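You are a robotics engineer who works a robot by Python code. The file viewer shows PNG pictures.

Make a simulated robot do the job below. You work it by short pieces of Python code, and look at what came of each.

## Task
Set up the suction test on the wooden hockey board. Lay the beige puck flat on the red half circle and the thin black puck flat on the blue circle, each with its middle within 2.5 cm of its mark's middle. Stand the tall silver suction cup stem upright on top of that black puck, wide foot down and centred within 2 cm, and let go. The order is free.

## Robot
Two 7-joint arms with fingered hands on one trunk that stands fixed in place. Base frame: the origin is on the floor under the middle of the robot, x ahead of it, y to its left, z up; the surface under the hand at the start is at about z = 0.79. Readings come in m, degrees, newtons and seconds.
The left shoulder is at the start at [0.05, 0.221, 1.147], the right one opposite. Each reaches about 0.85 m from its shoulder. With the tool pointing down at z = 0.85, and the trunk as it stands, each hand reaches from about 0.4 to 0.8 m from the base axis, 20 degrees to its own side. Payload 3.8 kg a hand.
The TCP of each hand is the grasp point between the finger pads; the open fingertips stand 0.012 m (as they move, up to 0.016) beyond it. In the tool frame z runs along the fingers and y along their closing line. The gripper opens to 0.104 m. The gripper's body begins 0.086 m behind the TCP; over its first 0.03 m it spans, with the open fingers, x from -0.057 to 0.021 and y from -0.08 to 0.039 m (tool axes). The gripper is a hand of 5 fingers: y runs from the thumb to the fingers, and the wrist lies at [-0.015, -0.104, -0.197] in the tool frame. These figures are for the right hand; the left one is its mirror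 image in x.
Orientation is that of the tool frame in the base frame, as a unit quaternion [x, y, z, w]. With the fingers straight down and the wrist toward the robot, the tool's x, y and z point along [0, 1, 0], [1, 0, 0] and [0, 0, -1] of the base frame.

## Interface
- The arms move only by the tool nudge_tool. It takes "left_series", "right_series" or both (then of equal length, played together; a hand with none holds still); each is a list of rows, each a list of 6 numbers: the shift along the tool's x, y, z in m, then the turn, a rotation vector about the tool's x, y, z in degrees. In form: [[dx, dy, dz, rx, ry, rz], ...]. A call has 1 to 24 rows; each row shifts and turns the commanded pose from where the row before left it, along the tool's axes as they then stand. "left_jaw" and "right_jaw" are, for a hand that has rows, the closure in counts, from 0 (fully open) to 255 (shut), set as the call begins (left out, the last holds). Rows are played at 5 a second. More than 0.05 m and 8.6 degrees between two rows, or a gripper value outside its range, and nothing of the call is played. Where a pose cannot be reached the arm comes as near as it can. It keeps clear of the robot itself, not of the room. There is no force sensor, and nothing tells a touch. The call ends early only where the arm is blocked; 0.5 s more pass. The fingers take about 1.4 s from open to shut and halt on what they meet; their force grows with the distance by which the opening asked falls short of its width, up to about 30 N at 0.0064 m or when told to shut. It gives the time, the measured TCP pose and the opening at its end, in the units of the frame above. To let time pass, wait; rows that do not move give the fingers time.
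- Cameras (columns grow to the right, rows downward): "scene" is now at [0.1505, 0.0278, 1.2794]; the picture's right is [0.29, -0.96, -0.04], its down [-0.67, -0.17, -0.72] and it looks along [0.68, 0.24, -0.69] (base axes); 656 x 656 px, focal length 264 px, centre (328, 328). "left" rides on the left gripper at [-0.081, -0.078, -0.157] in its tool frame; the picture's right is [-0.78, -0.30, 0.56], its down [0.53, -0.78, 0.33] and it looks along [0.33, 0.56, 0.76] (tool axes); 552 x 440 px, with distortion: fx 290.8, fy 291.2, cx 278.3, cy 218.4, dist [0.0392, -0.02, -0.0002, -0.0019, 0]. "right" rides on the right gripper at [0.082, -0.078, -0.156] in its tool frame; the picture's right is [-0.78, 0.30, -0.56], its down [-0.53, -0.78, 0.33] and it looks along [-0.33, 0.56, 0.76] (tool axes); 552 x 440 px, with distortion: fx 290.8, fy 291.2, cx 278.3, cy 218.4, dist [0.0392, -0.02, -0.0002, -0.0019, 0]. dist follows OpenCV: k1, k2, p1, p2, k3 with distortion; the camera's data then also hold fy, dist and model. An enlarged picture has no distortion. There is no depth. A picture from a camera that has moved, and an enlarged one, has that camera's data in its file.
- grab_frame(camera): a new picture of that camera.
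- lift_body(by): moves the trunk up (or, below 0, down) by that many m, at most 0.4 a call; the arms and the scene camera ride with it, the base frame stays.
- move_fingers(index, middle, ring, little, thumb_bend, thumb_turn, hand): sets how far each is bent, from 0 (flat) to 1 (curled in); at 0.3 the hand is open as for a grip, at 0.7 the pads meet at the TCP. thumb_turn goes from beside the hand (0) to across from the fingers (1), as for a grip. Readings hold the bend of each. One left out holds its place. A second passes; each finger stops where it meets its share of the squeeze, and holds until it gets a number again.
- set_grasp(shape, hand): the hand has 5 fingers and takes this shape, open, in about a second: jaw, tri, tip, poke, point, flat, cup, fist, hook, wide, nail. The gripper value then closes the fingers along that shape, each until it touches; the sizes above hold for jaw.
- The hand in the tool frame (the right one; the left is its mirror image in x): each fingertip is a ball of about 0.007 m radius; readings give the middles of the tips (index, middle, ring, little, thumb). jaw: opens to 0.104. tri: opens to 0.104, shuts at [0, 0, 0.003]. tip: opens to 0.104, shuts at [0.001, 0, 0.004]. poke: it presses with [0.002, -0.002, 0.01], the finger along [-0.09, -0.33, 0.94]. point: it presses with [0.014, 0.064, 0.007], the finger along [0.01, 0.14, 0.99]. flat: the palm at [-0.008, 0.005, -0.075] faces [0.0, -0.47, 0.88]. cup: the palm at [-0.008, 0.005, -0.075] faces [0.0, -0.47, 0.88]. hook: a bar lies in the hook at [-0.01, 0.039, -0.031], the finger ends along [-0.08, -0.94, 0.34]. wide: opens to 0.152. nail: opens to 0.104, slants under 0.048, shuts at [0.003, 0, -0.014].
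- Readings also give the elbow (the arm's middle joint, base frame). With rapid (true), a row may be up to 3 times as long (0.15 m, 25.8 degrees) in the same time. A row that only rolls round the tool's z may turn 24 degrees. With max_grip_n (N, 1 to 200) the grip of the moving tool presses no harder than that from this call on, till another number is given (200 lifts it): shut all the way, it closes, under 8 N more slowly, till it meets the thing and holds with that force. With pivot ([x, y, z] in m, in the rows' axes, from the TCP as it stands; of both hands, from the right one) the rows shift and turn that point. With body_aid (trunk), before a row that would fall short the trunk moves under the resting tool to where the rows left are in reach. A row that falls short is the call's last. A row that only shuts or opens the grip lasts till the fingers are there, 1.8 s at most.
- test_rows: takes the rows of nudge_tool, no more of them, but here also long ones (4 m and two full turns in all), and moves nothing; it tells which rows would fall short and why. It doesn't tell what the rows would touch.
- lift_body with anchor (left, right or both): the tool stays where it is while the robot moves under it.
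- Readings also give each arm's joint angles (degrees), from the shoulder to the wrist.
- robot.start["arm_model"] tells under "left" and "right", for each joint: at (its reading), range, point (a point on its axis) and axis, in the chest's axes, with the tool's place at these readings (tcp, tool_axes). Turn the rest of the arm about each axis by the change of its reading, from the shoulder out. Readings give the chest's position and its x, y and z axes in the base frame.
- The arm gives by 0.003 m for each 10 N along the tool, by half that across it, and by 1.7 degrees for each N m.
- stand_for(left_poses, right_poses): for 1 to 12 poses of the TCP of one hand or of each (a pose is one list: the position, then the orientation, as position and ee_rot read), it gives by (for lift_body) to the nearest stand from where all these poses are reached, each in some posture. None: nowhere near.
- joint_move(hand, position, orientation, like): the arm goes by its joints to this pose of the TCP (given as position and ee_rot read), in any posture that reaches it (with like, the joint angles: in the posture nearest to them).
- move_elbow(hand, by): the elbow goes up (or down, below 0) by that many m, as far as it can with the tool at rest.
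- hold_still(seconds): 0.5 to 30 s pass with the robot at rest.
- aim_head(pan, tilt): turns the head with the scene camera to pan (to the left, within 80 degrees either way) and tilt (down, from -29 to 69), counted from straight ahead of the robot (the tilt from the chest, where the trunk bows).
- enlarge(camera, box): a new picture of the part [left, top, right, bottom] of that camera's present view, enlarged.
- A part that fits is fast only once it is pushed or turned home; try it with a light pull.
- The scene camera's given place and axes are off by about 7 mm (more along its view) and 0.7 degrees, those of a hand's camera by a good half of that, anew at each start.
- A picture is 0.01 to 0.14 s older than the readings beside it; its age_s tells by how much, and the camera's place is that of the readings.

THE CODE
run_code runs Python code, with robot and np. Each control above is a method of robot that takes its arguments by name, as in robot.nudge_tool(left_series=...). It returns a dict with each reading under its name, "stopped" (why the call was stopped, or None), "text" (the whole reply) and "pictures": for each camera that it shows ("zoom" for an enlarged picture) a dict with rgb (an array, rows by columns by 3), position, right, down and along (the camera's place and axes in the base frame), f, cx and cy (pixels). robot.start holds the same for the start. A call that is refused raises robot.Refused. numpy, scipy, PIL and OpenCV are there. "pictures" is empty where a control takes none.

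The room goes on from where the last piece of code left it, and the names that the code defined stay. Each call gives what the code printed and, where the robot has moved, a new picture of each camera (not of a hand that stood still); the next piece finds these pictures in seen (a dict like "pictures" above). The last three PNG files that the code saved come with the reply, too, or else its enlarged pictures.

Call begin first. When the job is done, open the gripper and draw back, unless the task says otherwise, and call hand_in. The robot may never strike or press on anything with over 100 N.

Request:
begin()

```text
The code runs in /workdir/runs/start0.
clock: 0.0
left_position: [0.5112, 0.3191, 1.0168]
left_ee_rot: [0.707, 0.707, 0.0, -0.001]
left_opening: 0.1038
left_shape: jaw
left_bend: [0.3, 0.3, 0.3, 0.3, 0.3, 0.97]
left_fingertips: [[-0.0056, 0.0581, 0.0027], [0.0112, 0.0591, 0.004], [0.0275, 0.0593, -0.0001], [0.0429, 0.0574, -0.0188], [0.0002, -0.0586, 0.0017]]
left_joint angles: [40.8, 50.3, -5.4, 116.2, 49.9, -98.5, 23.5]
left_elbow: [0.1794, 0.4444, 1.0059]
right_position: [0.547, -0.1673, 1.09]
right_ee_rot: [0.707, 0.707, 0.0, -0.001]
right_opening: 0.1037
right_shape: jaw
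right_bend: [0.3, 0.3, 0.3, 0.3, 0.3, 0.97]
right_fingertips: [[0.0064, 0.0589, 0.0036], [-0.0112, 0.0594, 0.0039], [-0.0285, 0.059, 0.0008], [-0.0431, 0.0567, -0.0188], [0.0007, -0.0588, 0.0021]]
right_joint angles: [87.1, 44.8, -52.7, 106.5, -120.9, 98.0, -131.5]
right_elbow: [0.2766, -0.4113, 1.1212]
trunk travel left (down, up): [-0.225, 0.231]
chest position: [0.0115, 0.0006, 1.1516]
chest axes: [[0.99, -0.0002, -0.1411], [0.0002, 1.0, 0.0], [0.1411, 0.0, 0.99]]
head pan, tilt: [17.1, 35.9]
at 0 s; pictures: scene, right, left
```

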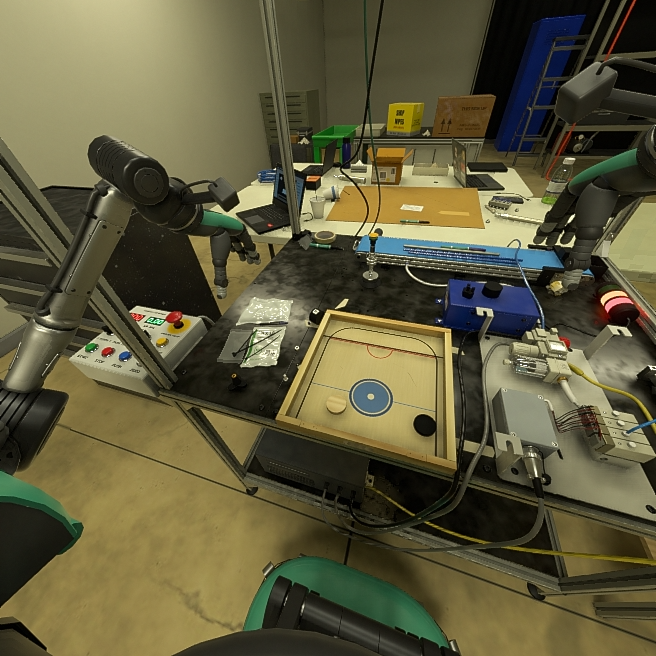

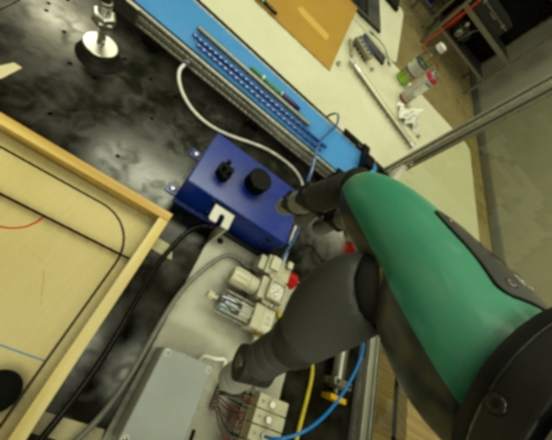

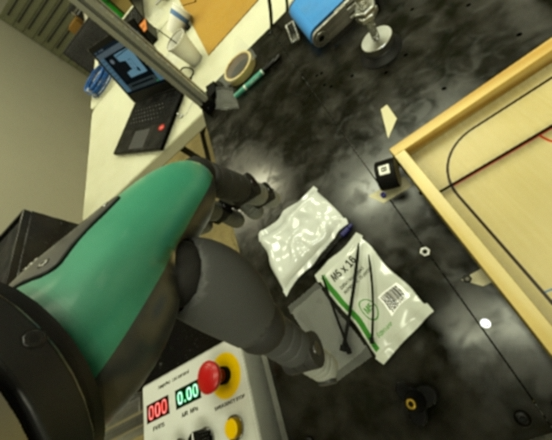

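```python
print(robot.start.keys())
for k,v in robot.start['pictures'].items():
    print(k,{a:(b if a!='rgb' else b.shape) for a,b in v.items()})
print(robot.start['arm_model'])
r1=robot.enlarge(camera='scene',box=[270,295,470,495])
r2=robot.enlarge(camera='scene',box=[320,205,430,315])
print(r1['text'])
```

```text
dict_keys(['stopped', 'text', 'clock', 'left_position', 'left_ee_rot', 'left_opening', 'left_shape', 'left_bend', 'left_fingertips', 'left_joint angles', 'left_elbow', 'right_position', 'right_ee_rot', 'right_opening', 'right_shape', 'right_bend', 'right_fingertips', 'right_joint angles', 'right_elbow', 'trunk travel left (down, up)', 'chest position', 'chest axes', 'head pan, tilt', 'pictures', 'arm_model'])
scene {'position': array([0.1505, 0.0278, 1.2794]), 'right': array([ 0.2912, -0.9558, -0.0415]), 'down': array([-0.6694, -0.1726, -0.7226]), 'along': array([ 0.6835,  0.2382, -0.69  ]), 'f': 264.2, 'cx': 328.0, 'cy': 328.0, 'age_s': 0.091, 'rgb': (656, 656, 3)}
right {'position': array([ 0.4684, -0.085 ,  1.2459]), 'right': array([ 0.2974, -0.7758,  0.5564]), 'down': array([-0.7766, -0.5356, -0.3317]), 'along': array([ 0.5554, -0.3335, -0.7618]), 'f': 290.8, 'cx': 278.3, 'cy': 218.4, 'fy': 291.2, 'dist': array([ 0.0392, -0.02  , -0.0002, -0.0019,  0.    ]), 'model': 'radial', 'age_s': 0.079, 'rgb': (440, 552, 3)}
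left {'position': array([0.4352, 0.2384, 1.1747]), 'right': array([-0.2948, -0.777 , -0.5561]), 'down': array([-0.7761,  0.5342, -0.335 ]), 'along': array([ 0.5574,  0.3328, -0.7606]), 'f': 290.8, 'cx': 278.3, 'cy': 218.4, 'fy': 291.2, 'dist': array([ 0.0392, -0.02  , -0.0002, -0.0019,  0.    ]), 'model': 'radial', 'age_s': 0.098, 'rgb': (440, 552, 3)}
{'left': {'at': [40.79, 50.29, -5.4, 116.17, 49.91, -98.53, 23.47], 'range': [[-66.0, 170.0], [-23.0, 147.0], [-147.0, 147.0], [2.0, 144.0], [-164.0, 164.0], [-115.0, 115.0], [-172.0, 172.0]], 'point': [[0.0397, 0.152, 0.0002], [0.0397, 0.2211, 0.0002], [0.0762, 0.2885, -0.0421], [0.1853, 0.4439, -0.1234], [0.2629, 0.4223, -0.0499], [0.3822, 0.3346, 0.1169], [0.4212, 0.3346, 0.0781]], 'axis': [[0.0, -1.0, 0.0], [0.757, 0.0, 0.6535], [-0.4175, -0.7693, 0.4836], [0.4293, -0.6361, -0.6412], [-0.5346, 0.3933, -0.748], [-0.2805, -0.9175, -0.2819], [-0.7091, 0.0001, 0.7051]], 'slides': [False, False, False, False, False, False, False], 'tcp': [0.5135, 0.3195, -0.0635], 'tool_axes': [[-0.0004, 1.0, -0.0005], [0.9899, 0.0005, 0.1419], [0.1419, -0.0005, -0.9899]]}, 'right': {'at': [87.07, 44.81, -52.66, 106.54, -120.92, 98.04, -131.51], 'range': [[-66.0, 170.0], [-23.0, 147.0], [-147.0, 147.0], [2.0, 144.0], [-164.0, 164.0], [-115.0, 115.0], [-172.0, 172.0]], 'point': [[0.0397, -0.1521, 0.0002], [0.0397, -0.2211, 0.0002], [0.1017, -0.2829, -0.0029], [0.264, -0.4103, 0.0067], [0.3273, -0.3477, 0.0697], [0.4086, -0.1823, 0.1954], [0.4475, -0.1824, 0.1566]], 'axis': [[0.0, -1.0, 0.0], [-0.0509, 0.0, -0.9987], [0.7085, -0.7048, -0.0361], [-0.3865, -0.4303, 0.8158], [0.3643, 0.7414, 0.5636], [-0.5284, 0.6629, -0.5305], [0.7084, -0.0002, -0.7058]], 'slides': [False, False, False, False, False, False, False], 'tcp': [0.5398, -0.1674, 0.0149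], 'tool_axes': [[0.0003, 1.0, 0.0001], [0.99, -0.0003, 0.141], [0.141, 0.0, -0.99]]}}
3.28 times; it has an f, cx and cy of its own
at 0 s; pictures: 002_zoom.png, 003_zoom.png
```

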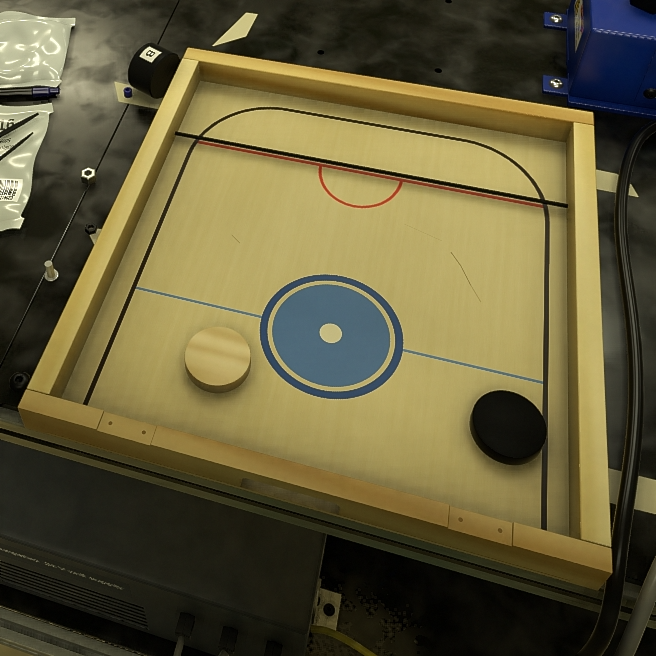

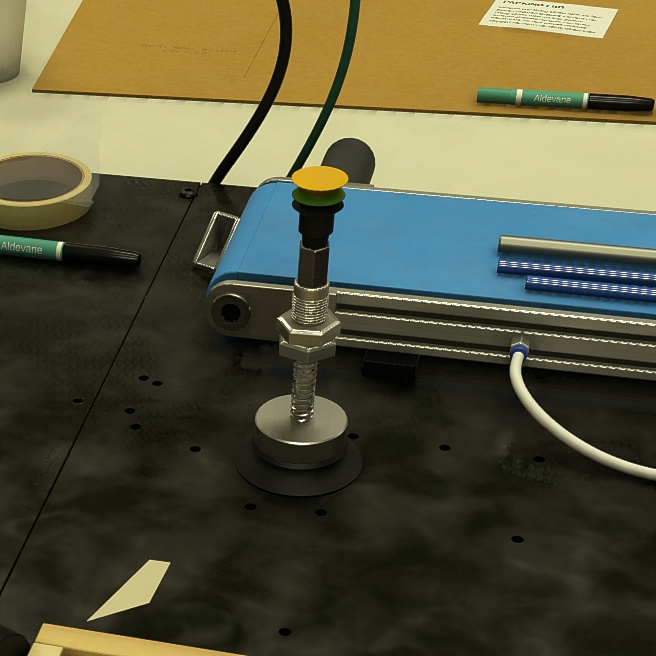

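```python
import cv2
from PIL import Image
from scipy.spatial.transform import Rotation as R
def ray(p,u,v):
    if 'dist' in p and p.get('dist') is not None and np.any(np.array(p['dist'])!=0):
        K=np.array([[p['f'],0,p['cx']],[0,p.get('fy',p['f']),p['cy']],[0,0,1]])
        x,y=cv2.undistortPoints(np.array([[[u,v]]],float),K,np.array(p['dist'],float))[0,0]
    else:
        x=(u-p['cx'])/p['f']; y=(v-p['cy'])/p.get('fy',p['f'])
    d=np.array(p['along'])+x*np.array(p['right'])+y*np.array(p['down'])
    return np.array(p['position']),d/np.linalg.norm(d)
def onz(p,u,v,z):
    o,d=ray(p,u,v); return o+d*(z-o[2])/d[2]
def tri(*obs):
    A=np.zeros((3,3));b=np.zeros(3);rs=[]
    for p,u,v in obs:
        o,d=ray(p,u,v);M=np.eye(3)-np.outer(d,d);A+=M;b+=M@o;rs.append((o,M))
    X=np.linalg.solve(A,b)
    return X,[round(float(np.linalg.norm(M@(X-o))),4) for o,M in rs]
def proj(p,X):
    X=np.atleast_2d(X)-np.array(p['position'])
    c=np.stack([X@np.array(p['right']),X@np.array(p['down']),X@np.array(p['along'])],1)
    K=np.array([[p['f'],0,p['cx']],[0,p.get('fy',p['f']),p['cy']],[0,0,1]])
    dist=np.array(p['dist'],float) if p.get('dist') is not None else np.zeros(5)
    return cv2.projectPoints(c,np.zeros(3),np.zeros(3),K,dist)[0][:,0]
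np.set_printoptions(precision=4,suppress=True)
S0=robot.start['pictures']
zb=r1['pictures']['zoom']; zs=r2['pictures']['zoom']
print({a:(b if a!='rgb' else b.shape) for a,b in zb.items()})
zl=robot.enlarge(camera='left',box=[320,0,440,96])['pictures']['zoom']
zr=robot.enlarge(camera='right',box=[40,0,160,96])['pictures']['zoom']
zl2=robot.enlarge(camera='left',box=[352,100,552,300])['pictures']['zoom']
```

```text
{'position': array([0.1505, 0.0278, 1.2794]), 'right': array([ 0.2912, -0.9558, -0.0415]), 'down': array([-0.6694, -0.1726, -0.7226]), 'along': array([ 0.6835,  0.2382, -0.69  ]), 'f': 866.5, 'cx': 190.2, 'cy': 108.2, 'age_s': 0.091, 'rgb': (656, 656, 3)}
at 0 s; pictures: 004_zoom.png, 005_zoom.png, 006_zoom.png
```

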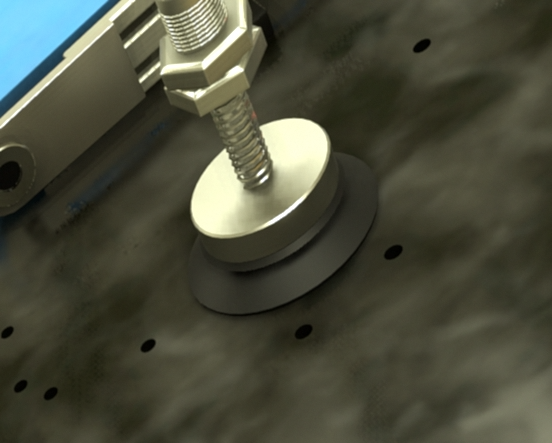

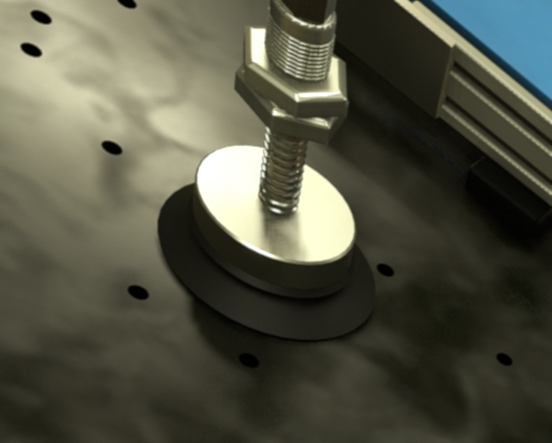

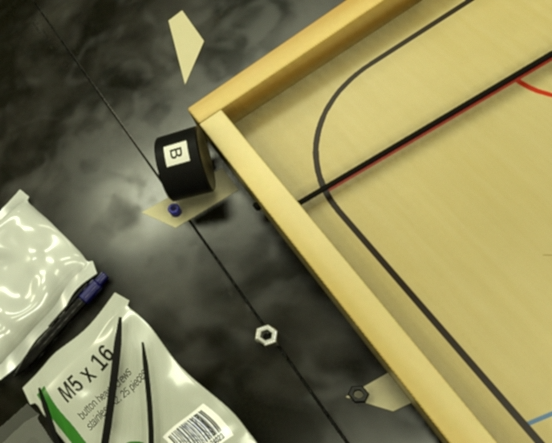

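```python
M={'A':[(250,507),(304,331),(138,292)],'B':[(321,512),(393,252),(249,360)],'C':[(195,449),(148,345),(111,148)],'D':[(444,447),(421,45),(504,359)],
'stembase':[(301,420),(256,181),(279,207)],'nuttop':[(309,327),(205,50),(298,80)]}
for k,(a,b,c) in M.items():
    print(k,tri((zs,*a),(zl,*b),(zr,*c)),tri((zl,*b),(zr,*c)))
print('corner far left',tri((zb,188,48),(zl2,189,109)))
print('corner far right',tri((zb,594,113),(S0['right'],172,214)))
print('cord left',tri((zb,176,133),(zl2,301,202)))
print('red left',tri((zb,320,167),(zl2,518,82)))
print('red right',tri((zb,402,183),(S0['right'],43,217)))
print('blue left',tri((zb,137,288),(zl2,529,425)))
print('blue right',tri((zb,543,382),(S0['right'],45,361)))
for n,(u,v) in dict(blue=(330,333),redl=(320,167),redr=(402,183),redtip=(358,207)).items():
    print(n,onz(zb,u,v,0.797))
for n,(u,v) in dict(beige=(217,355),black=(509,424)).items():
    print(n,onz(zb,u,v,0.807))
```

```text
A (array([0.8137, 0.1393, 0.8029]), [0.0036, 0.0067, 0.0041]) (array([0.8128, 0.1378, 0.8062]), [0.0052, 0.0052])
B (array([0.8176, 0.1039, 0.8028]), [0.0031, 0.0066, 0.0042]) (array([0.8168, 0.1029, 0.8057]), [0.0053, 0.0053])
C (array([0.8574, 0.1783, 0.8036]), [0.0034, 0.0066, 0.0043]) (array([0.8564, 0.1768, 0.8065]), [0.0053, 0.0053])
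D (array([0.8895, 0.0509, 0.8036]), [0.0028, 0.0067, 0.0046]) (array([0.8887, 0.0502, 0.8061]), [0.0055, 0.0055])
stembase (array([0.8602, 0.1237, 0.8277]), [0.0028, 0.0064, 0.0045]) (array([0.8595, 0.1226, 0.8299]), [0.0053, 0.0053])
nuttop (array([0.8606, 0.1236, 0.8798]), [0.0019, 0.0057, 0.0051]) (array([0.8606, 0.1227, 0.8806]), [0.0053, 0.0053])
corner far left (array([0.6773, 0.2063, 0.8228]), [0.0051, 0.0051])
corner far right (array([ 0.6696, -0.1045,  0.8254]), [0.0003, 0.0003])
cord left (array([0.5951, 0.1904, 0.8072]), [0.0059, 0.0059])
red left (array([0.5957, 0.0789, 0.7991]), [0.0052, 0.0052])
red right (array([0.5888, 0.0209, 0.7995]), [0.0005, 0.0005])
blue left (array([0.4588, 0.1755, 0.7951]), [0.0048, 0.0048])
blue right (array([ 0.4523, -0.0783,  0.8009]), [0.001, 0.001])
blue [0.4543 0.0492 0.797 ]
redl [0.5918 0.0817 0.797 ]
redr [0.5914 0.0213 0.797 ]
redtip [0.5607 0.0485 0.797 ]
beige [0.4148 0.1118 0.807 ]
black [ 0.4171 -0.0582  0.807 ]
at 0 s; pictures: none, as the robot has not moved
```

```python
def save(p,name): Image.fromarray(p['rgb']).save(name)
views=[]
for i,(pan,tilt) in enumerate([(45,15),(-35,20),(0,0)]):
    r=robot.aim_head(pan=pan,tilt=tilt)
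    p=robot.grab_frame(camera='scene')['pictures']['scene']; views.append(p); save(p,f'look{i}.png')
r=robot.aim_head(pan=5,tilt=42)
print(r['text'])
```

```text
clock: 6.2
left_position: [0.5111, 0.3192, 1.0169]
left_ee_rot: [0.707, 0.707, 0.0, -0.001]
left_opening: 0.1038
left_shape: jaw
left_bend: [0.3, 0.3, 0.3, 0.3, 0.3, 0.97]
left_fingertips: [[-0.0056, 0.0581, 0.0027], [0.0112, 0.0591, 0.004], [0.0275, 0.0593, -0.0001], [0.0429, 0.0574, -0.0188], [0.0002, -0.0586, 0.0017]]
left_joint angles: [40.8, 50.3, -5.4, 116.2, 49.9, -98.5, 23.5]
left_elbow: [0.1794, 0.4444, 1.0059]
right_position: [0.547, -0.1672, 1.09]
right_ee_rot: [0.707, 0.707, 0.0, -0.001]
right_opening: 0.1037
right_shape: jaw
right_bend: [0.3, 0.3, 0.3, 0.3, 0.3, 0.97]
right_fingertips: [[0.0064, 0.0589, 0.0036], [-0.0112, 0.0594, 0.0039], [-0.0285, 0.059, 0.0008], [-0.0431, 0.0567, -0.0188], [0.0007, -0.0588, 0.0021]]
right_joint angles: [87.1, 44.8, -52.7, 106.5, -120.9, 98.0, -131.5]
right_elbow: [0.2766, -0.4113, 1.1212]
trunk travel left (down, up): [-0.225, 0.231]
chest position: [0.0115, 0.0006, 1.1516]
chest axes: [[0.99, 0.0, -0.1411], [0.0, 1.0, 0.0], [0.1411, 0.0, 0.99]]
head pan, tilt: [5.1, 42.1]
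at 6 s; pictures: scene, look0.png, look1.png, look2.png
```

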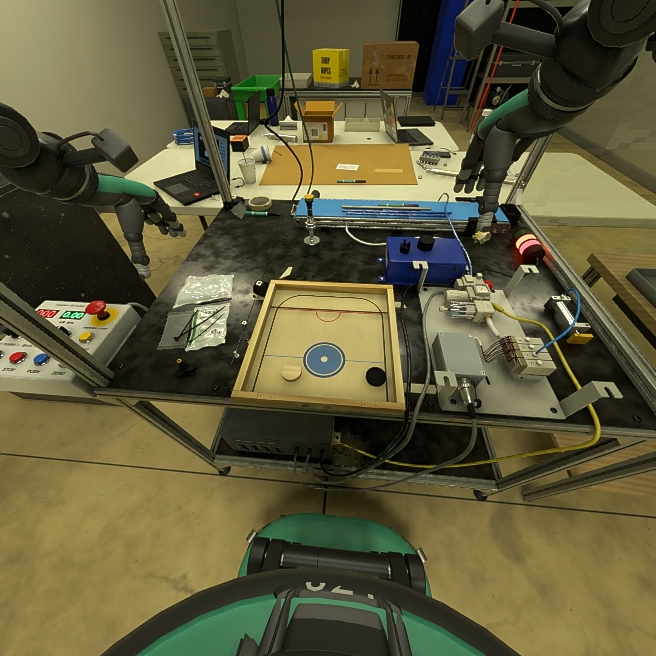

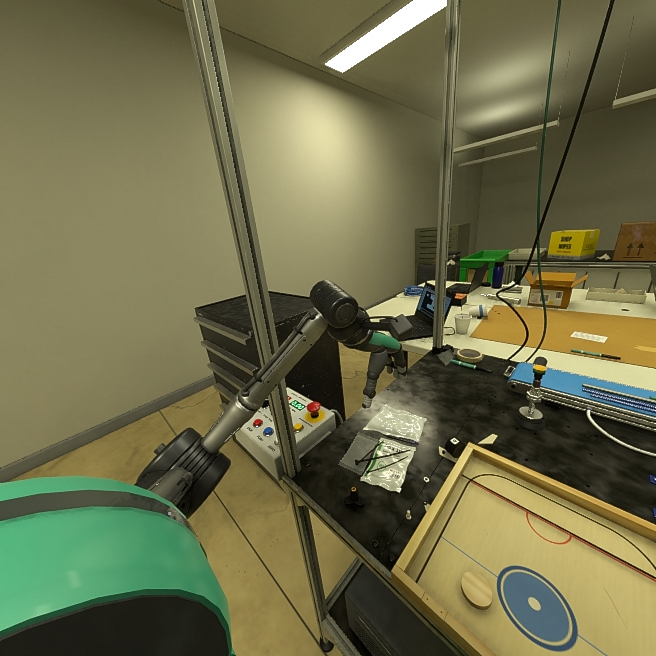

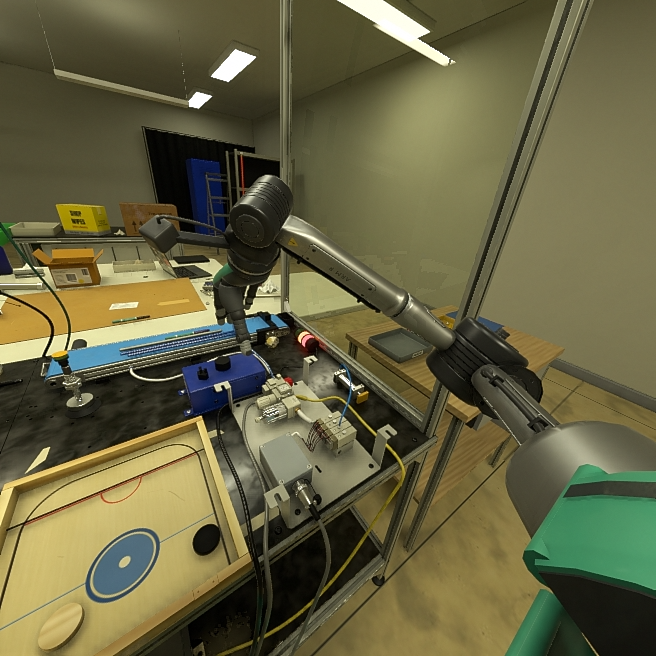

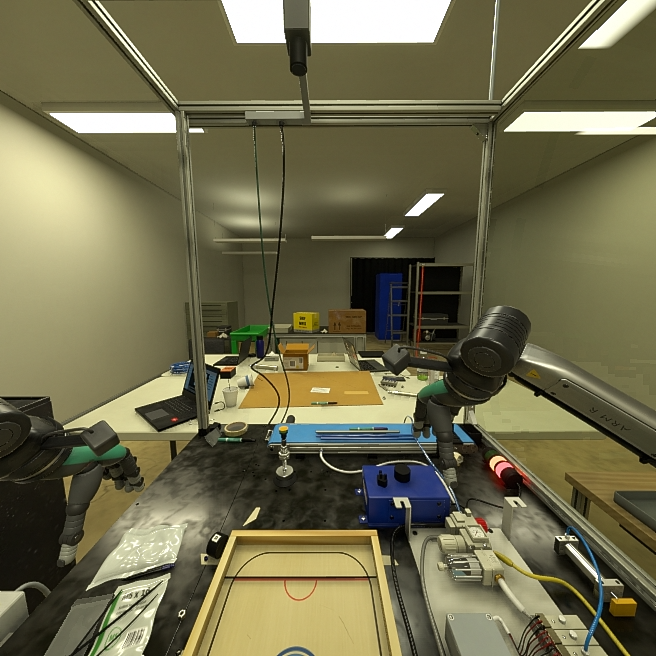

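```python
last=r
def pose(h,r=None):
    r=r or last
    return np.array(r[h+'_position']),R.from_quat(r[h+'_ee_rot'])
cmd={h:pose(h) for h in('left','right')}
R0=R.from_matrix(np.array([[0,1,0],[1,0,0],[0,0,-1]]).T)
def Rz(a): return R.from_euler('z',a,degrees=True)
def Ry(a): return R.from_euler('y',a,degrees=True)
def Rx(a): return R.from_euler('x',a,degrees=True)
def mkrows(p0,q0,p1,q1,step=0.03,ang=6,n=None):
    rv=(q0.inv()*q1).as_rotvec()
    n=n or max(1,int(np.ceil(max(np.linalg.norm(p1-p0)/step,np.degrees(np.linalg.norm(rv))/ang)-1e-6)))
    rows=[]
    for k in range(n):
        qk=q0*R.from_rotvec(rv*k/n)
        rows.append([float(x) for x in list(qk.inv().apply((p1-p0)/n))+list(np.degrees(rv/n))])
    return rows
def brief(r,h):
    p,q=pose(h,r)
    e=np.degrees((cmd[h][1].inv()*q).as_rotvec())
    print(h,'t',r['clock'],'pos',p,'err',p-cmd[h][0],'roterr',e.round(1),'open',r[h+'_opening'],'stopped',r['stopped'],'elbow',r[h+'_elbow'],'j',r[h+'_joint angles'])
def go(h,p=None,q=None,step=0.03,ang=6,jaw=None,quiet=False,**kw):
    global last
    p0,q0=cmd[h]
    p1=p0 if p is None else np.array(p,float); q1=q0 if q is None else q
    rows=mkrows(p0,q0,p1,q1,step,ang)
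    for i in range(0,len(rows),24):
        a={h+'_series':rows[i:i+24]}
        if jaw is not None: a[h+'_jaw']=int(jaw)
        last=robot.nudge_tool(**a,**kw)
        if last['stopped']: break
    cmd[h]=(p1,q1)
    if not quiet or last['stopped']: brief(last,h)
    if last['stopped']:
        print(last['text']); cmd[h]=pose(h); raise RuntimeError('stopped')
    return last
def test(h,*poses):
    p0,q0=cmd[h]; rows=[]
    for p,q in poses:
        p=np.array(p,float); rows+=mkrows(p0,q0,p,q,n=1); p0,q0=p,q
    t=robot.test_rows(**{h+'_series':rows}); print(t['text']); return t
def grab(c): return robot.grab_frame(camera=c)['pictures'][c]
def zoom(c,u,v,w):
    H,W={'scene':(656,656)}.get(c,(440,552)); h=w*H/W
    l=int(np.clip(u-w/2,0,W-w)); t=int(np.clip(v-h/2,0,H-h))
    return robot.enlarge(camera=c,box=[l,t,int(l+w),int(t+h)])['pictures']['zoom']
print('left post',onz(views[0],292,472,0.8),'right post',onz(views[1],425,432,0.8))
test('right',([0.46,-0.05,0.98],R0),([0.417,-0.058,0.80],R0),([0.454,0.05,0.80],R0),([0.415,0.112,0.80],R0),([0.58,0.05,0.8],R0))
test('left',([0.46,0.15,0.98],R0),([0.415,0.112,0.80],R0),([0.58,0.05,0.8],R0))
```

```text
left post [0.3643 0.4859 0.8   ] right post [ 0.3754 -0.5615  0.8   ]
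every row is in reach
right fingertips at the last pose, as now bent (base frame): [[0.639, 0.055, 0.798], [0.64, 0.038, 0.797], [0.64, 0.021, 0.801], [0.638, 0.006, 0.82], [0.522, 0.049, 0.799]]
every row is in reach
left fingertips at the last pose, as now bent (base frame): [[0.638, 0.044, 0.798], [0.639, 0.061, 0.797], [0.64, 0.078, 0.801], [0.637, 0.093, 0.82], [0.521, 0.05, 0.799]]
at 6 s; pictures: scene
```

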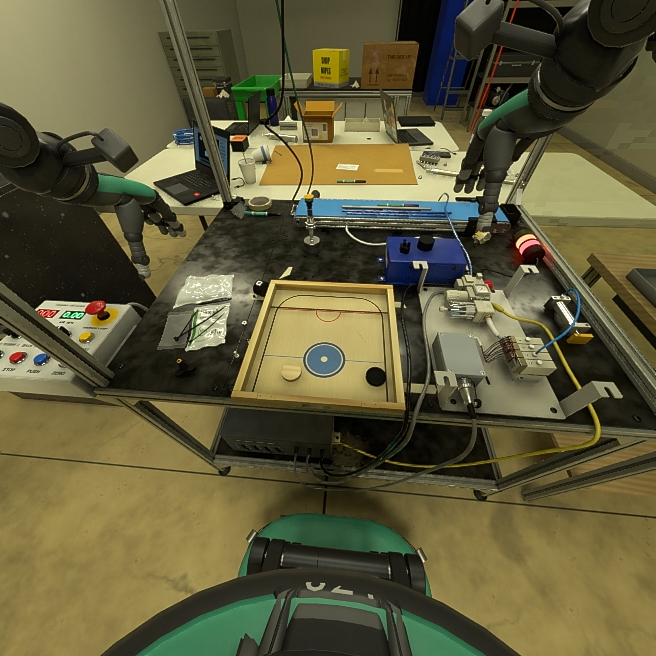

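```python
sb=zoom('scene',320,350,190); save(sb,'sb.png')
go('right',[0.45,-0.03,1.0],R0)
v1=grab('right'); save(v1,'v1.png')
go('right',[0.42,-0.055,0.90],R0)
v2=grab('right')
```

```text
right t 8.1 pos [ 0.4527 -0.03    1.0002] err [0.0027 0.     0.0002] roterr [0.1 0.1 0. ] open 0.1037 stopped None elbow [0.3068, -0.356, 1.1037] j [86.5, 33.1, -70.2, 122.9, -128.9, 101.9, -101.6]
right t 9.5 pos [ 0.4207 -0.0557  0.9012] err [ 0.0007 -0.0007  0.0012] roterr [0.1 0.1 0. ] open 0.1036 stopped None elbow [0.2702, -0.3964, 1.067] j [76.7, 42.2, -80.0, 131.6, -141.8, 93.8, -96.4]
at 9 s; pictures: scene, right, sb.png, v1.png
```

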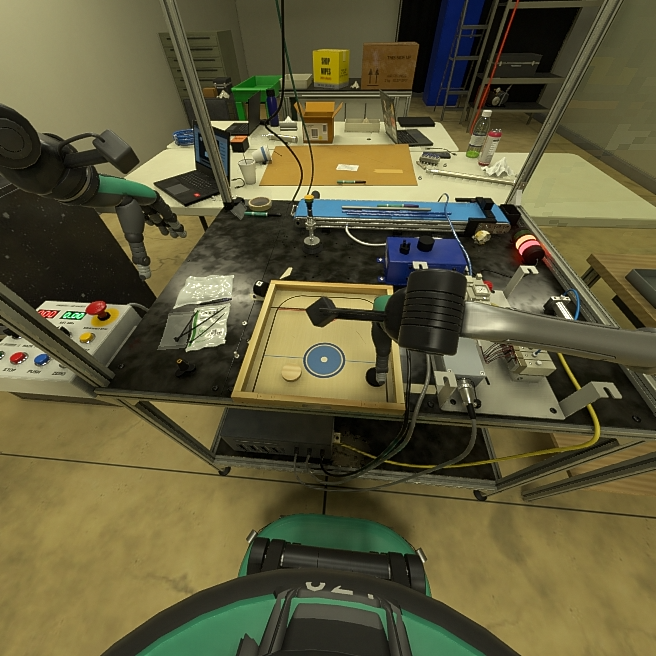

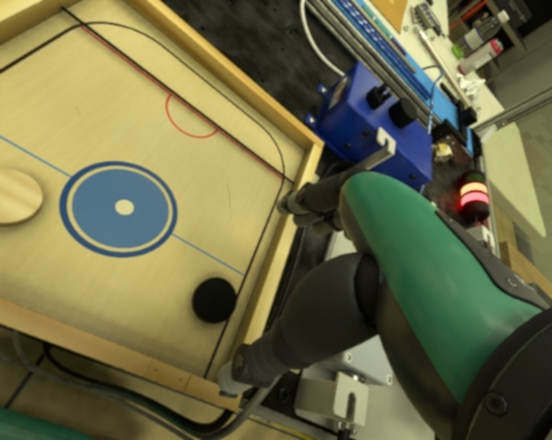

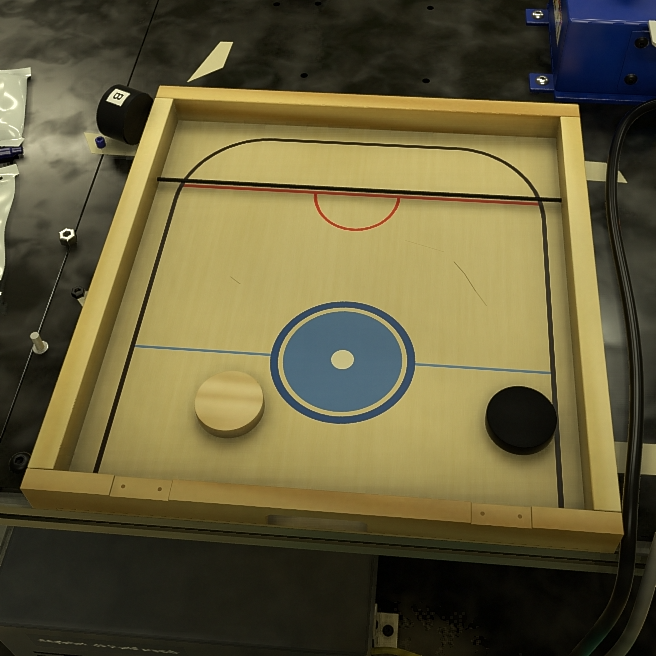

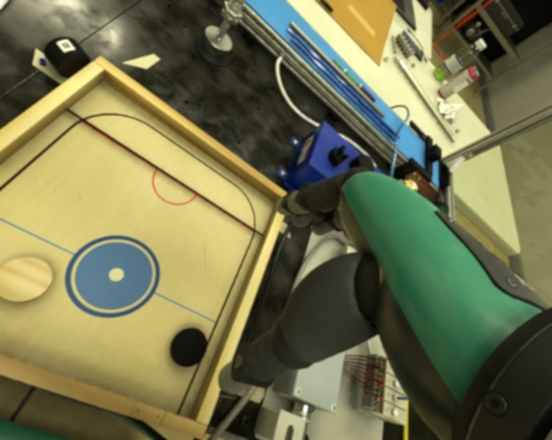

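```python
def settle(t=0.6):
    global last
    last=robot.hold_still(seconds=t); return last
V=[]
def snap(h='right'):
    settle(); p=grab(h); p['tcp']=pose(h); return p
V.append(snap()); zk=zoom('right',215,320,140); save(zk,'zk.png')
go('right',[0.43,0.06,0.90],R0); V.append(snap()); save(V[-1],'V1.png')
u,v=proj(V[-1],[0.415,0.112,0.805])[0]; zg=zoom('right',u,v,140); save(zg,'zg.png')
go('right',[0.50,0.0,0.92],Rz(35)*R0); V.append(snap())
```

```text
right t 11.4 pos [0.4301 0.0564 0.9001] err [ 0.0001 -0.0036  0.0001] roterr [0.1 0.1 0.2] open 0.1036 stopped None elbow [0.3293, -0.2861, 1.0823] j [85.0, 18.5, -87.4, 115.0, -139.0, 96.6, -87.6]
right t 13.8 pos [0.502  0.0016 0.9185] err [ 0.002   0.0016 -0.0015] roterr [ 0.   0.  -0.3] open 0.1036 stopped None elbow [0.2956, -0.3743, 1.1065] j [88.2, 37.5, -84.1, 110.6, -121.6, 63.7, -137.6]
at 14 s; pictures: scene, right, zk.png, V1.png, zg.png
```

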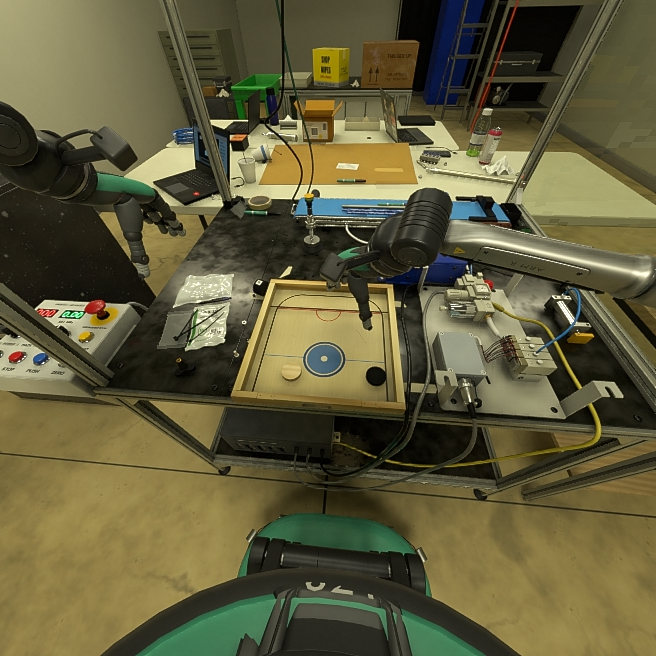

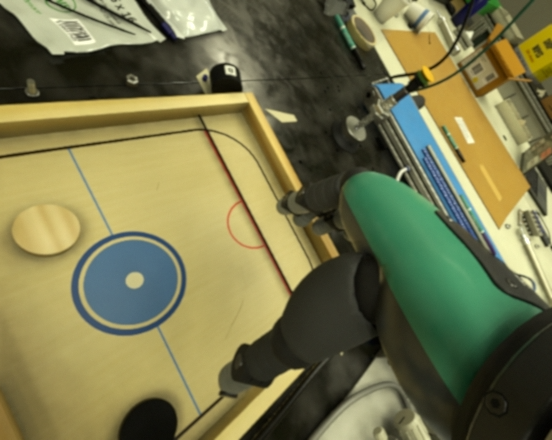

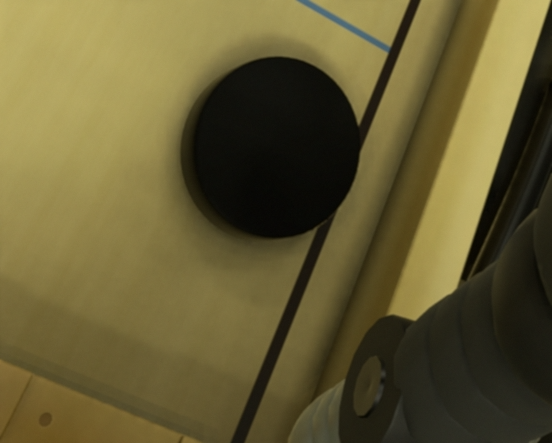

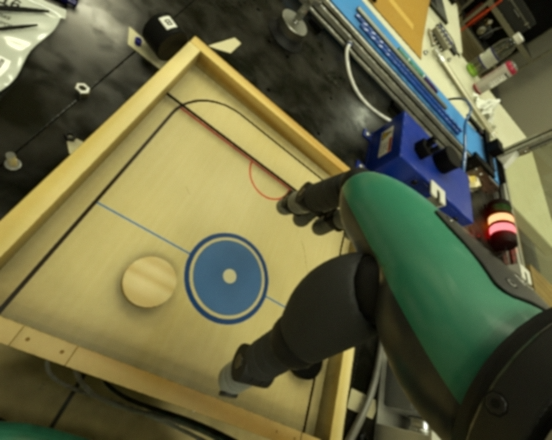

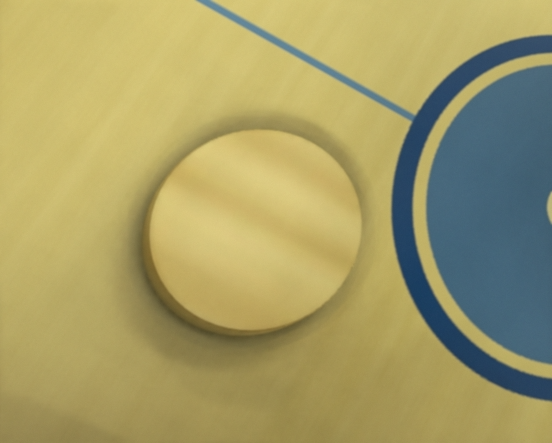

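```python
go('right',[0.52,-0.06,0.95],Rz(10)*R0); V.append(snap())
go('right',[0.42,0.05,0.95],Rz(-20)*R0); V.append(snap())
from scipy.optimize import least_squares
from scipy import ndimage as ndi
def ring_pts(p,c=np.array([0.454,0.049,0.798]),r=0.043):
    img=p['rgb'].astype(float); f=img[...,0]-0.0*img[...,2]
    out=[]
    for a in np.radians(np.arange(0,360,8)):
        s=np.linspace(r+0.012,r-0.012,121)
        P=c+np.outer(s,[np.cos(a),np.sin(a),0]); uv=proj(p,P)
        if uv.min()<2 or uv[:,0].max()>img.shape[1]-3 or uv[:,1].max()>img.shape[0]-3: continue
        g=ndi.map_coordinates(f,[uv[:,1],uv[:,0]],order=1)
        hi=np.median(g[:10]); 
        if hi<120: continue
        lo=g.min(); th=(hi+lo)/2
        i=np.argmax(g<th)
        if i<8 or lo>90: continue
        t=(g[i-1]-th)/(g[i-1]-g[i]); out.append(uv[i-1]*(1-t)+uv[i]*t)
    return np.array(out)
VV=V+[S0['right']]*0
RP=[ring_pts(p) for p in VV]; print([len(x) for x in RP])
def corr(p,x):
    q=dict(p); B=np.array([p['right'],p['down'],p['along']]).T
    B2=B@R.from_rotvec(x[3:6]).as_matrix()
    q['position']=np.array(p['position'])+B@x[:3]; q['right'],q['down'],q['along']=B2.T
    return q
def res(x):
    o=[]
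    for p,pts in zip(VV,RP):
        q=corr(p,x[4:])
        for u,v in pts:
            o.append((np.linalg.norm(onz(q,u,v,x[2])[:2]-x[:2])-x[3])/0.0005)
    return np.r_[o,x[4:7]/0.003,x[7:10]/0.005]
s=least_squares(res,np.r_[0.454,0.049,0.798,0.043,np.zeros(6)],loss='soft_l1')
print(s.x,np.std(s.fun), np.sqrt(np.diag(np.linalg.inv(s.jac.T@s.jac))))
for p in V: print(p['tcp'][0])
```

```text
right t 15.8 pos [ 0.5215 -0.0598  0.9503] err [0.0015 0.0002 0.0003] roterr [-0.4  0.2  0.2] open 0.1036 stopped None elbow [0.2857, -0.3924, 1.1236] j [90.9, 41.7, -81.9, 113.6, -126.7, 77.4, -116.2]
right t 17.8 pos [0.4203 0.0477 0.9501] err [ 0.0003 -0.0023  0.0001] roterr [-0.3  0.1  0.1] open 0.1036 stopped None elbow [0.3426, -0.2598, 1.1499] j [98.6, 13.0, -90.3, 112.5, -123.1, 107.0, -65.5]
[45, 45, 45, 29, 45]
[ 0.4578  0.047   0.7918  0.0447  0.0014 -0.0003  0.0019  0.0013  0.014
  0.0126] 0.504601945033616 [0.0002 0.0002 0.0037 0.0001 0.0021 0.0014 0.0028 0.0024 0.0025 0.0013]
[ 0.4209 -0.0557  0.9015]
[0.4301 0.0567 0.9   ]
[0.502  0.0016 0.9185]
[ 0.5217 -0.0597  0.9507]
[0.4204 0.0475 0.9499]
at 18 s; pictures: scene, right
```

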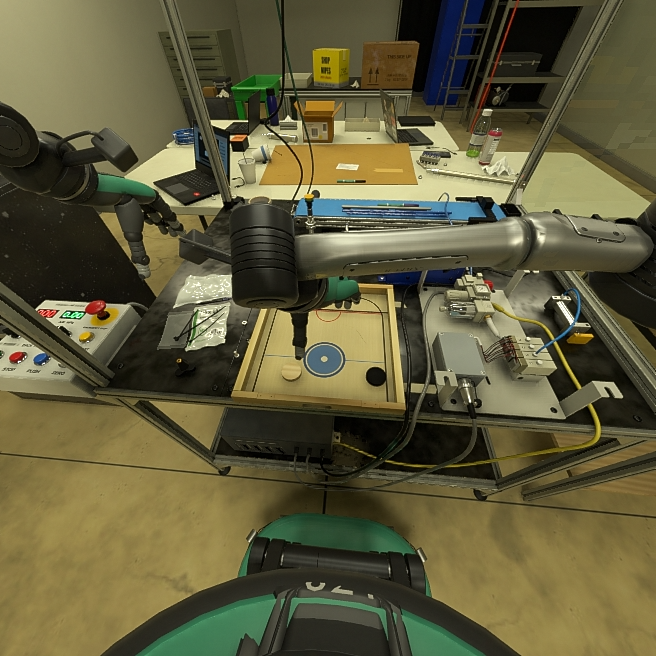

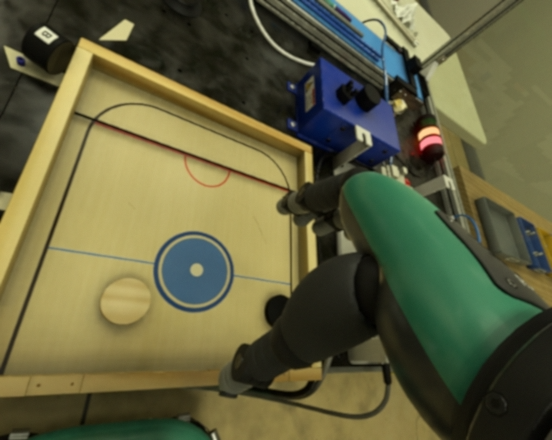

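```python
XR=s.x[4:].copy()
C=lambda p:corr(p,XR)
z0=0.792
for z in(z0+0.006,z0+0.01):
    print('black',z,[onz(C(zk),*uv,z) for uv in[(277,147)]], np.linalg.norm(onz(C(zk),277,57,z)-onz(C(zk),277,238,z)))
    print('beige',z,[onz(C(zg),*uv,z) for uv in[(255,230)]], np.linalg.norm(onz(C(zg),255,129,z)-onz(C(zg),255,331,z)))
print('black tri',tri((C(zk),277,147),(C(V[2]),148,425)))
print('beige tri',tri((C(zg),255,230),(C(V[2]),46,229),(C(V[4]),125,301)))
print('wall foot right',onz(C(zk),400,152,z0),onz(C(zk),320,385,z0))
print('red',tri((C(V[2]),241,200),(C(V[4]),185,153),(C(V[1]),252,159)),tri((C(V[2]),264,246),(C(V[4]),229,170)))
print('hinge dots',tri((C(V[1]),28,339),(C(V[4]),39,385)),tri((C(V[1]),61,351),(C(V[4]),71,383)))
print('corner',tri((C(V[1]),195,37),(C(V[4]),81,38),(C(V[2]),252,93)))
for sh in('tri','nail'):
    last=robot.set_grasp(shape=sh,hand='right'); print(sh,last['right_opening'],last['right_fingertips'],last['right_bend'])
    for j in(100,130,160):
        go('right',jaw=j,quiet=True); settle(); print(j,last['right_opening'],last['right_fingertips'],last['right_bend'])
    save(grab('right'),sh+'.png')
```

```text
black 0.798 [array([ 0.4198, -0.0615,  0.798 ])] 0.040678122133617024
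beige 0.798 [array([0.4183, 0.1108, 0.798 ])] 0.04113539845032062
black 0.802 [array([ 0.4186, -0.0601,  0.802 ])] 0.04005109102450745
beige 0.802 [array([0.4173, 0.1112, 0.802 ])] 0.040495641323283545
black tri (array([ 0.4197, -0.0589,  0.7993]), [0.0021, 0.0021])
beige tri (array([0.4182, 0.1112, 0.7984]), [0.0004, 0.0001, 0.0003])
wall foot right [ 0.4342 -0.094   0.792 ] [ 0.3787 -0.095   0.792 ]
red (array([0.5993, 0.0792, 0.7944]), [0.0009, 0.0006, 0.0005]) (array([0.6   , 0.0174, 0.7899]), [0.0005, 0.0005])
hinge dots (array([0.3553, 0.156 , 0.8105]), [0.0001, 0.0001]) (array([0.3552, 0.1368, 0.8053]), [0.0002, 0.0002])
corner (array([0.6858, 0.207 , 0.8122]), [0.0004, 0.0006, 0.001])
tri 0.1021 [[0.0081, 0.0579, 0.0032], [-0.0093, 0.0597, 0.0042], [-0.0247, -0.0063, -0.0515], [-0.036, -0.0086, -0.0547], [0.0007, -0.0588, 0.0021]] [0.31, 0.3, 0.93, 0.92, 0.3, 0.97]
100 0.0637 [[0.0081, 0.0393, 0.0044], [-0.0093, 0.0375, 0.0041], [-0.0252, -0.0065, -0.0553], [-0.0363, -0.0081, -0.0618], [-0.0003, -0.0394, 0.0028]] [0.45, 0.46, 0.95, 0.96, 0.46, 0.99]
130 0.0506 [[0.0078, 0.0321, 0.0025], [-0.0092, 0.0326, 0.0041], [-0.0244, -0.0062, -0.055], [-0.0364, -0.0084, -0.0622], [-0.0004, -0.0329, 0.0022]] [0.5, 0.5, 0.95, 0.96, 0.52, 1.0]
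160 0.0375 [[0.0083, 0.0254, 0.0044], [-0.009, 0.0266, 0.0033], [-0.0244, -0.0062, -0.055], [-0.0362, -0.0076, -0.0617], [0.0, -0.0266, 0.003]] [0.55, 0.55, 0.95, 0.96, 0.56, 1.0]
nail 0.0991 [[-0.0005, 0.0588, 0.0017], [-0.0086, -0.0035, -0.043], [-0.0244, -0.0062, -0.055], [-0.0362, -0.0076, -0.0617], [-0.0002, -0.0587, 0.0014]] [0.3, 0.91, 0.95, 0.96, 0.33, 0.97]
100 0.0631 [[0.0001, 0.0391, -0.0029], [-0.009, -0.0044, -0.0464], [-0.0244, -0.0062, -0.055], [-0.0362, -0.0076, -0.0617], [-0.0003, -0.0391, -0.0033]] [0.48, 0.93, 0.95, 0.96, 0.39, 1.0]
130 0.0506 [[0.0013, 0.0313, -0.012], [-0.0088, -0.0045, -0.0463], [-0.0244, -0.0075, -0.056], [-0.0368, -0.009, -0.0619], [0.0003, -0.033, -0.0132]] [0.58, 0.93, 0.95, 0.96, 0.38, 1.0]
160 0.0386 [[0.0016, 0.0276, -0.014], [-0.0088, -0.0041, -0.0472], [-0.025, -0.0072, -0.0552], [-0.0363, -0.0081, -0.0611], [0.0015, -0.0268, -0.0158]] [0.65, 0.93, 0.95, 0.96, 0.44, 1.0]
at 31 s; pictures: scene, right, tri.png, nail.png
```

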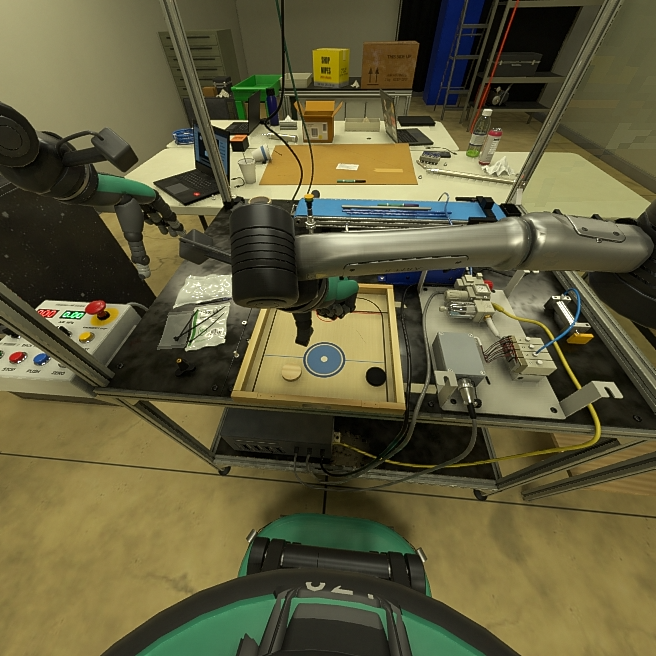

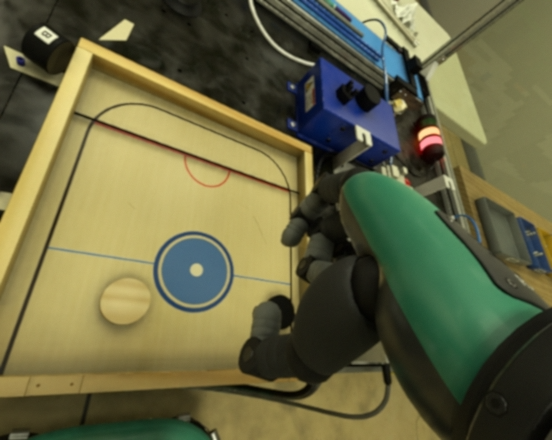

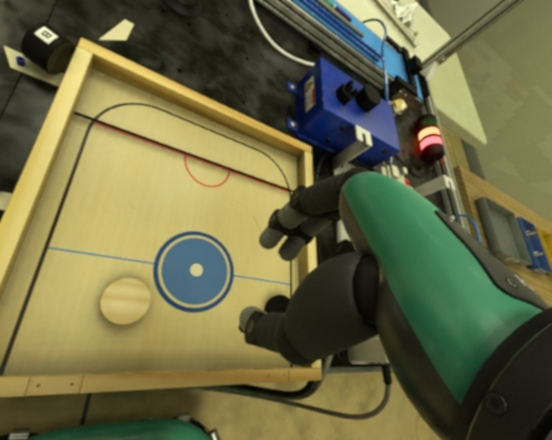

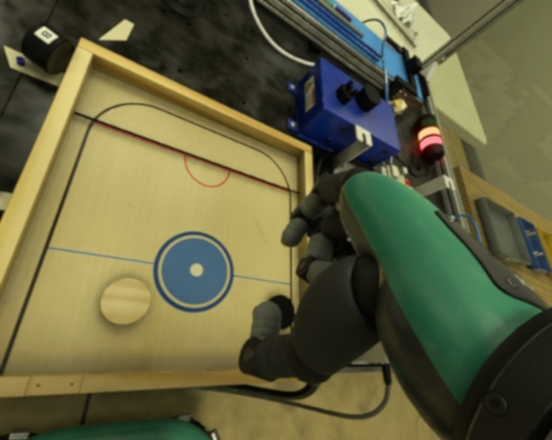

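```python
last=robot.set_grasp(shape='tri',hand='right')
for yaw in(45,70,90):
    q=Rz(yaw)*R0; print('yaw',yaw)
    test('right',([0.418,0.111,0.9],q),([0.418,0.111,0.803],q),([0.418,0.111,0.86],q),([0.575,0.048,0.86],q),([0.575,0.048,0.803],q))
for yaw in(-45,-70,-90):
    q=Rz(yaw)*R0; print('left yaw',yaw)
    test('left',([0.418,0.111,0.9],q),([0.418,0.111,0.803],q),([0.418,0.111,0.86],q),([0.575,0.048,0.86],q),([0.575,0.048,0.803],q))
```

```text
yaw 45
every row is in reach
right fingertips at the last pose, as now bent (base frame): [[0.612, 0.093, 0.8], [0.62, 0.079, 0.799], [0.589, 0.025, 0.858], [0.597, 0.016, 0.864], [0.535, 0.006, 0.801]]
yaw 70
right hand would fall short: row 4, 5 (row 4: joint 3, 5 at its end (1 is at the shoulder); short by 0.097 m and 1.0 degrees; another posture of the arm reaches the last pose; with body_aid the robot looks for a place from which the rows are in reach)
right fingertips at the last pose, as now bent (base frame): [[0.588, 0.104, 0.8], [0.603, 0.095, 0.799], [0.597, 0.032, 0.858], [0.608, 0.027, 0.864], [0.556, -0.008, 0.801]]
yaw 90
right hand would fall short: row 4, 5 (row 4: joint 3, 5 at its end (1 is at the shoulder); short by 0.097 m and 1.0 degrees; another posture of the arm reaches the last pose; with body_aid the robot looks for a place from which the rows are in reach)
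right fingertips at the last pose, as now bent (base frame): [[0.568, 0.105, 0.8], [0.585, 0.102, 0.799], [0.601, 0.041, 0.858], [0.613, 0.04, 0.864], [0.576, -0.011, 0.801]]
left yaw -45
every row is in reach
left fingertips at the last pose, as now bent (base frame): [[0.612, 0.003, 0.801], [0.625, 0.014, 0.8], [0.637, 0.025, 0.804], [0.646, 0.038, 0.823], [0.533, 0.09, 0.802]]
left yaw -70
every row is in reach
left fingertips at the last pose, as now bent (base frame): [[0.589, -0.009, 0.801], [0.606, -0.004, 0.8], [0.622, 0.001, 0.804], [0.635, 0.009, 0.823], [0.555, 0.103, 0.802]]
left yaw -90
every row is in reach
left fingertips at the last pose, as now bent (base frame): [[0.569, -0.01, 0.801], [0.586, -0.011, 0.8], [0.603, -0.012, 0.804], [0.618, -0.009, 0.823], [0.575, 0.107, 0.802]]
at 32 s; pictures: scene, right
```

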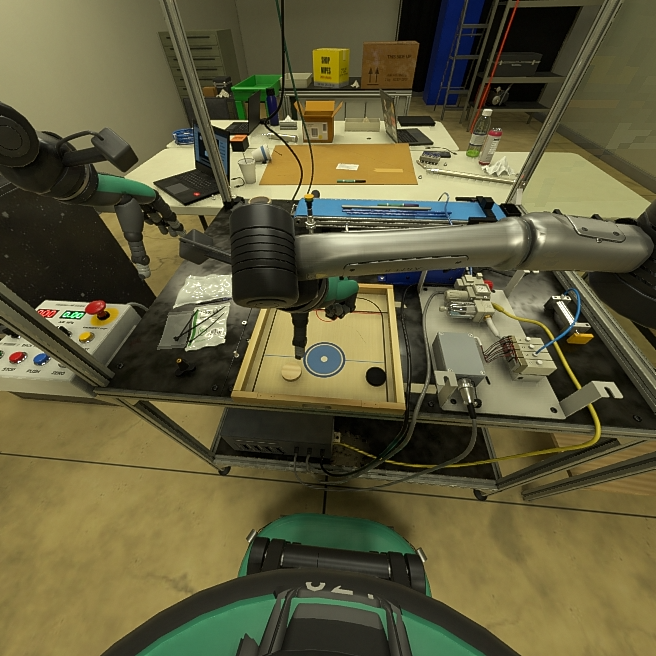

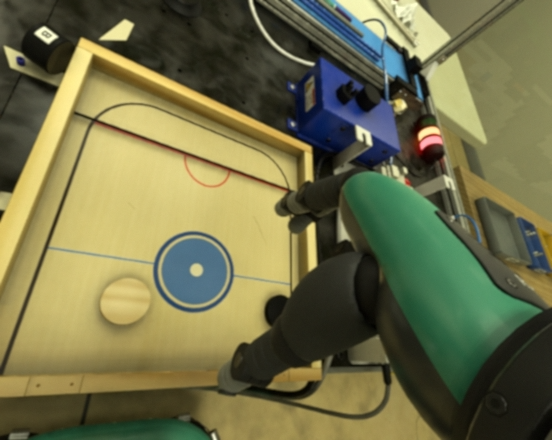

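```python
qk=Rz(20)*R0
go('right',[0.43,-0.04,0.90],qk,jaw=115)
go('right',[0.4195,-0.0605,0.835],qk,step=0.015)
p=snap(); brief(last,'right'); print(last['right_fingertips'])
def tips(h,r=None):
    r=r or last; P,Q=pose(h,r); return P+Q.apply(np.array(r[h+'_fingertips']))
def circ(c,r,n=48): return np.array(c)+r*np.array([[np.cos(a),np.sin(a),0] for a in np.linspace(0,2*np.pi,n)])
def over(p,sets,name,sc=1):
    im=p['rgb'].copy()
    for P,col in sets:
        for u,v in proj(p,P):
            if abs(u)<3000 and abs(v)<3000: cv2.circle(im,(int(round(u)),int(round(v))),1,col,-1)
    Image.fromarray(im).save(name)
z=zoom('right',250,290,200)
T=tips('right'); print(T)
T0=T[[0,1,4]].copy(); T0[:,2]=0.8
over(C(z),[(circ([0.4195,-0.0605,0.80],0.02),(255,0,0)),(T,(0,255,0)),(T0,(0,255,255))],'o.png')
```

```text
right t 33.6 pos [ 0.432  -0.0397  0.9001] err [0.002  0.0003 0.0001] roterr [-0.2 -0.   0. ] open 0.0567 stopped None elbow [0.2766, -0.4085, 1.1486] j [101.0, 45.4, -101.9, 129.7, -131.1, 67.7, -105.4]
right t 35.2 pos [ 0.4214 -0.0599  0.8354] err [0.0019 0.0006 0.0004] roterr [-0.2  0.1  0.2] open 0.0567 stopped None elbow [0.2641, -0.4193, 1.1235] j [94.8, 48.2, -108.8, 129.7, -143.5, 62.7, -101.7]
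right t 35.8 pos [ 0.4215 -0.0599  0.8358] err [0.002  0.0006 0.0008] roterr [-0.2  0.1  0.2] open 0.0567 stopped None elbow [0.2649, -0.4205, 1.1214] j [94.8, 48.2, -108.8, 129.7, -143.5, 62.8, -101.7]
[[0.009, 0.0351, 0.004], [-0.0091, 0.036, 0.0024], [-0.025, -0.0072, -0.0552], [-0.036, -0.0085, -0.0618], [-0.0001, -0.0358, 0.0022]]
[[ 0.4515 -0.0395  0.8319]
 [ 0.4585 -0.0563  0.8335]
 [ 0.4231 -0.086   0.8909]
 [ 0.4255 -0.0969  0.8975]
 [ 0.3879 -0.0721  0.8335]]
at 36 s; pictures: scene, right, o.png
```

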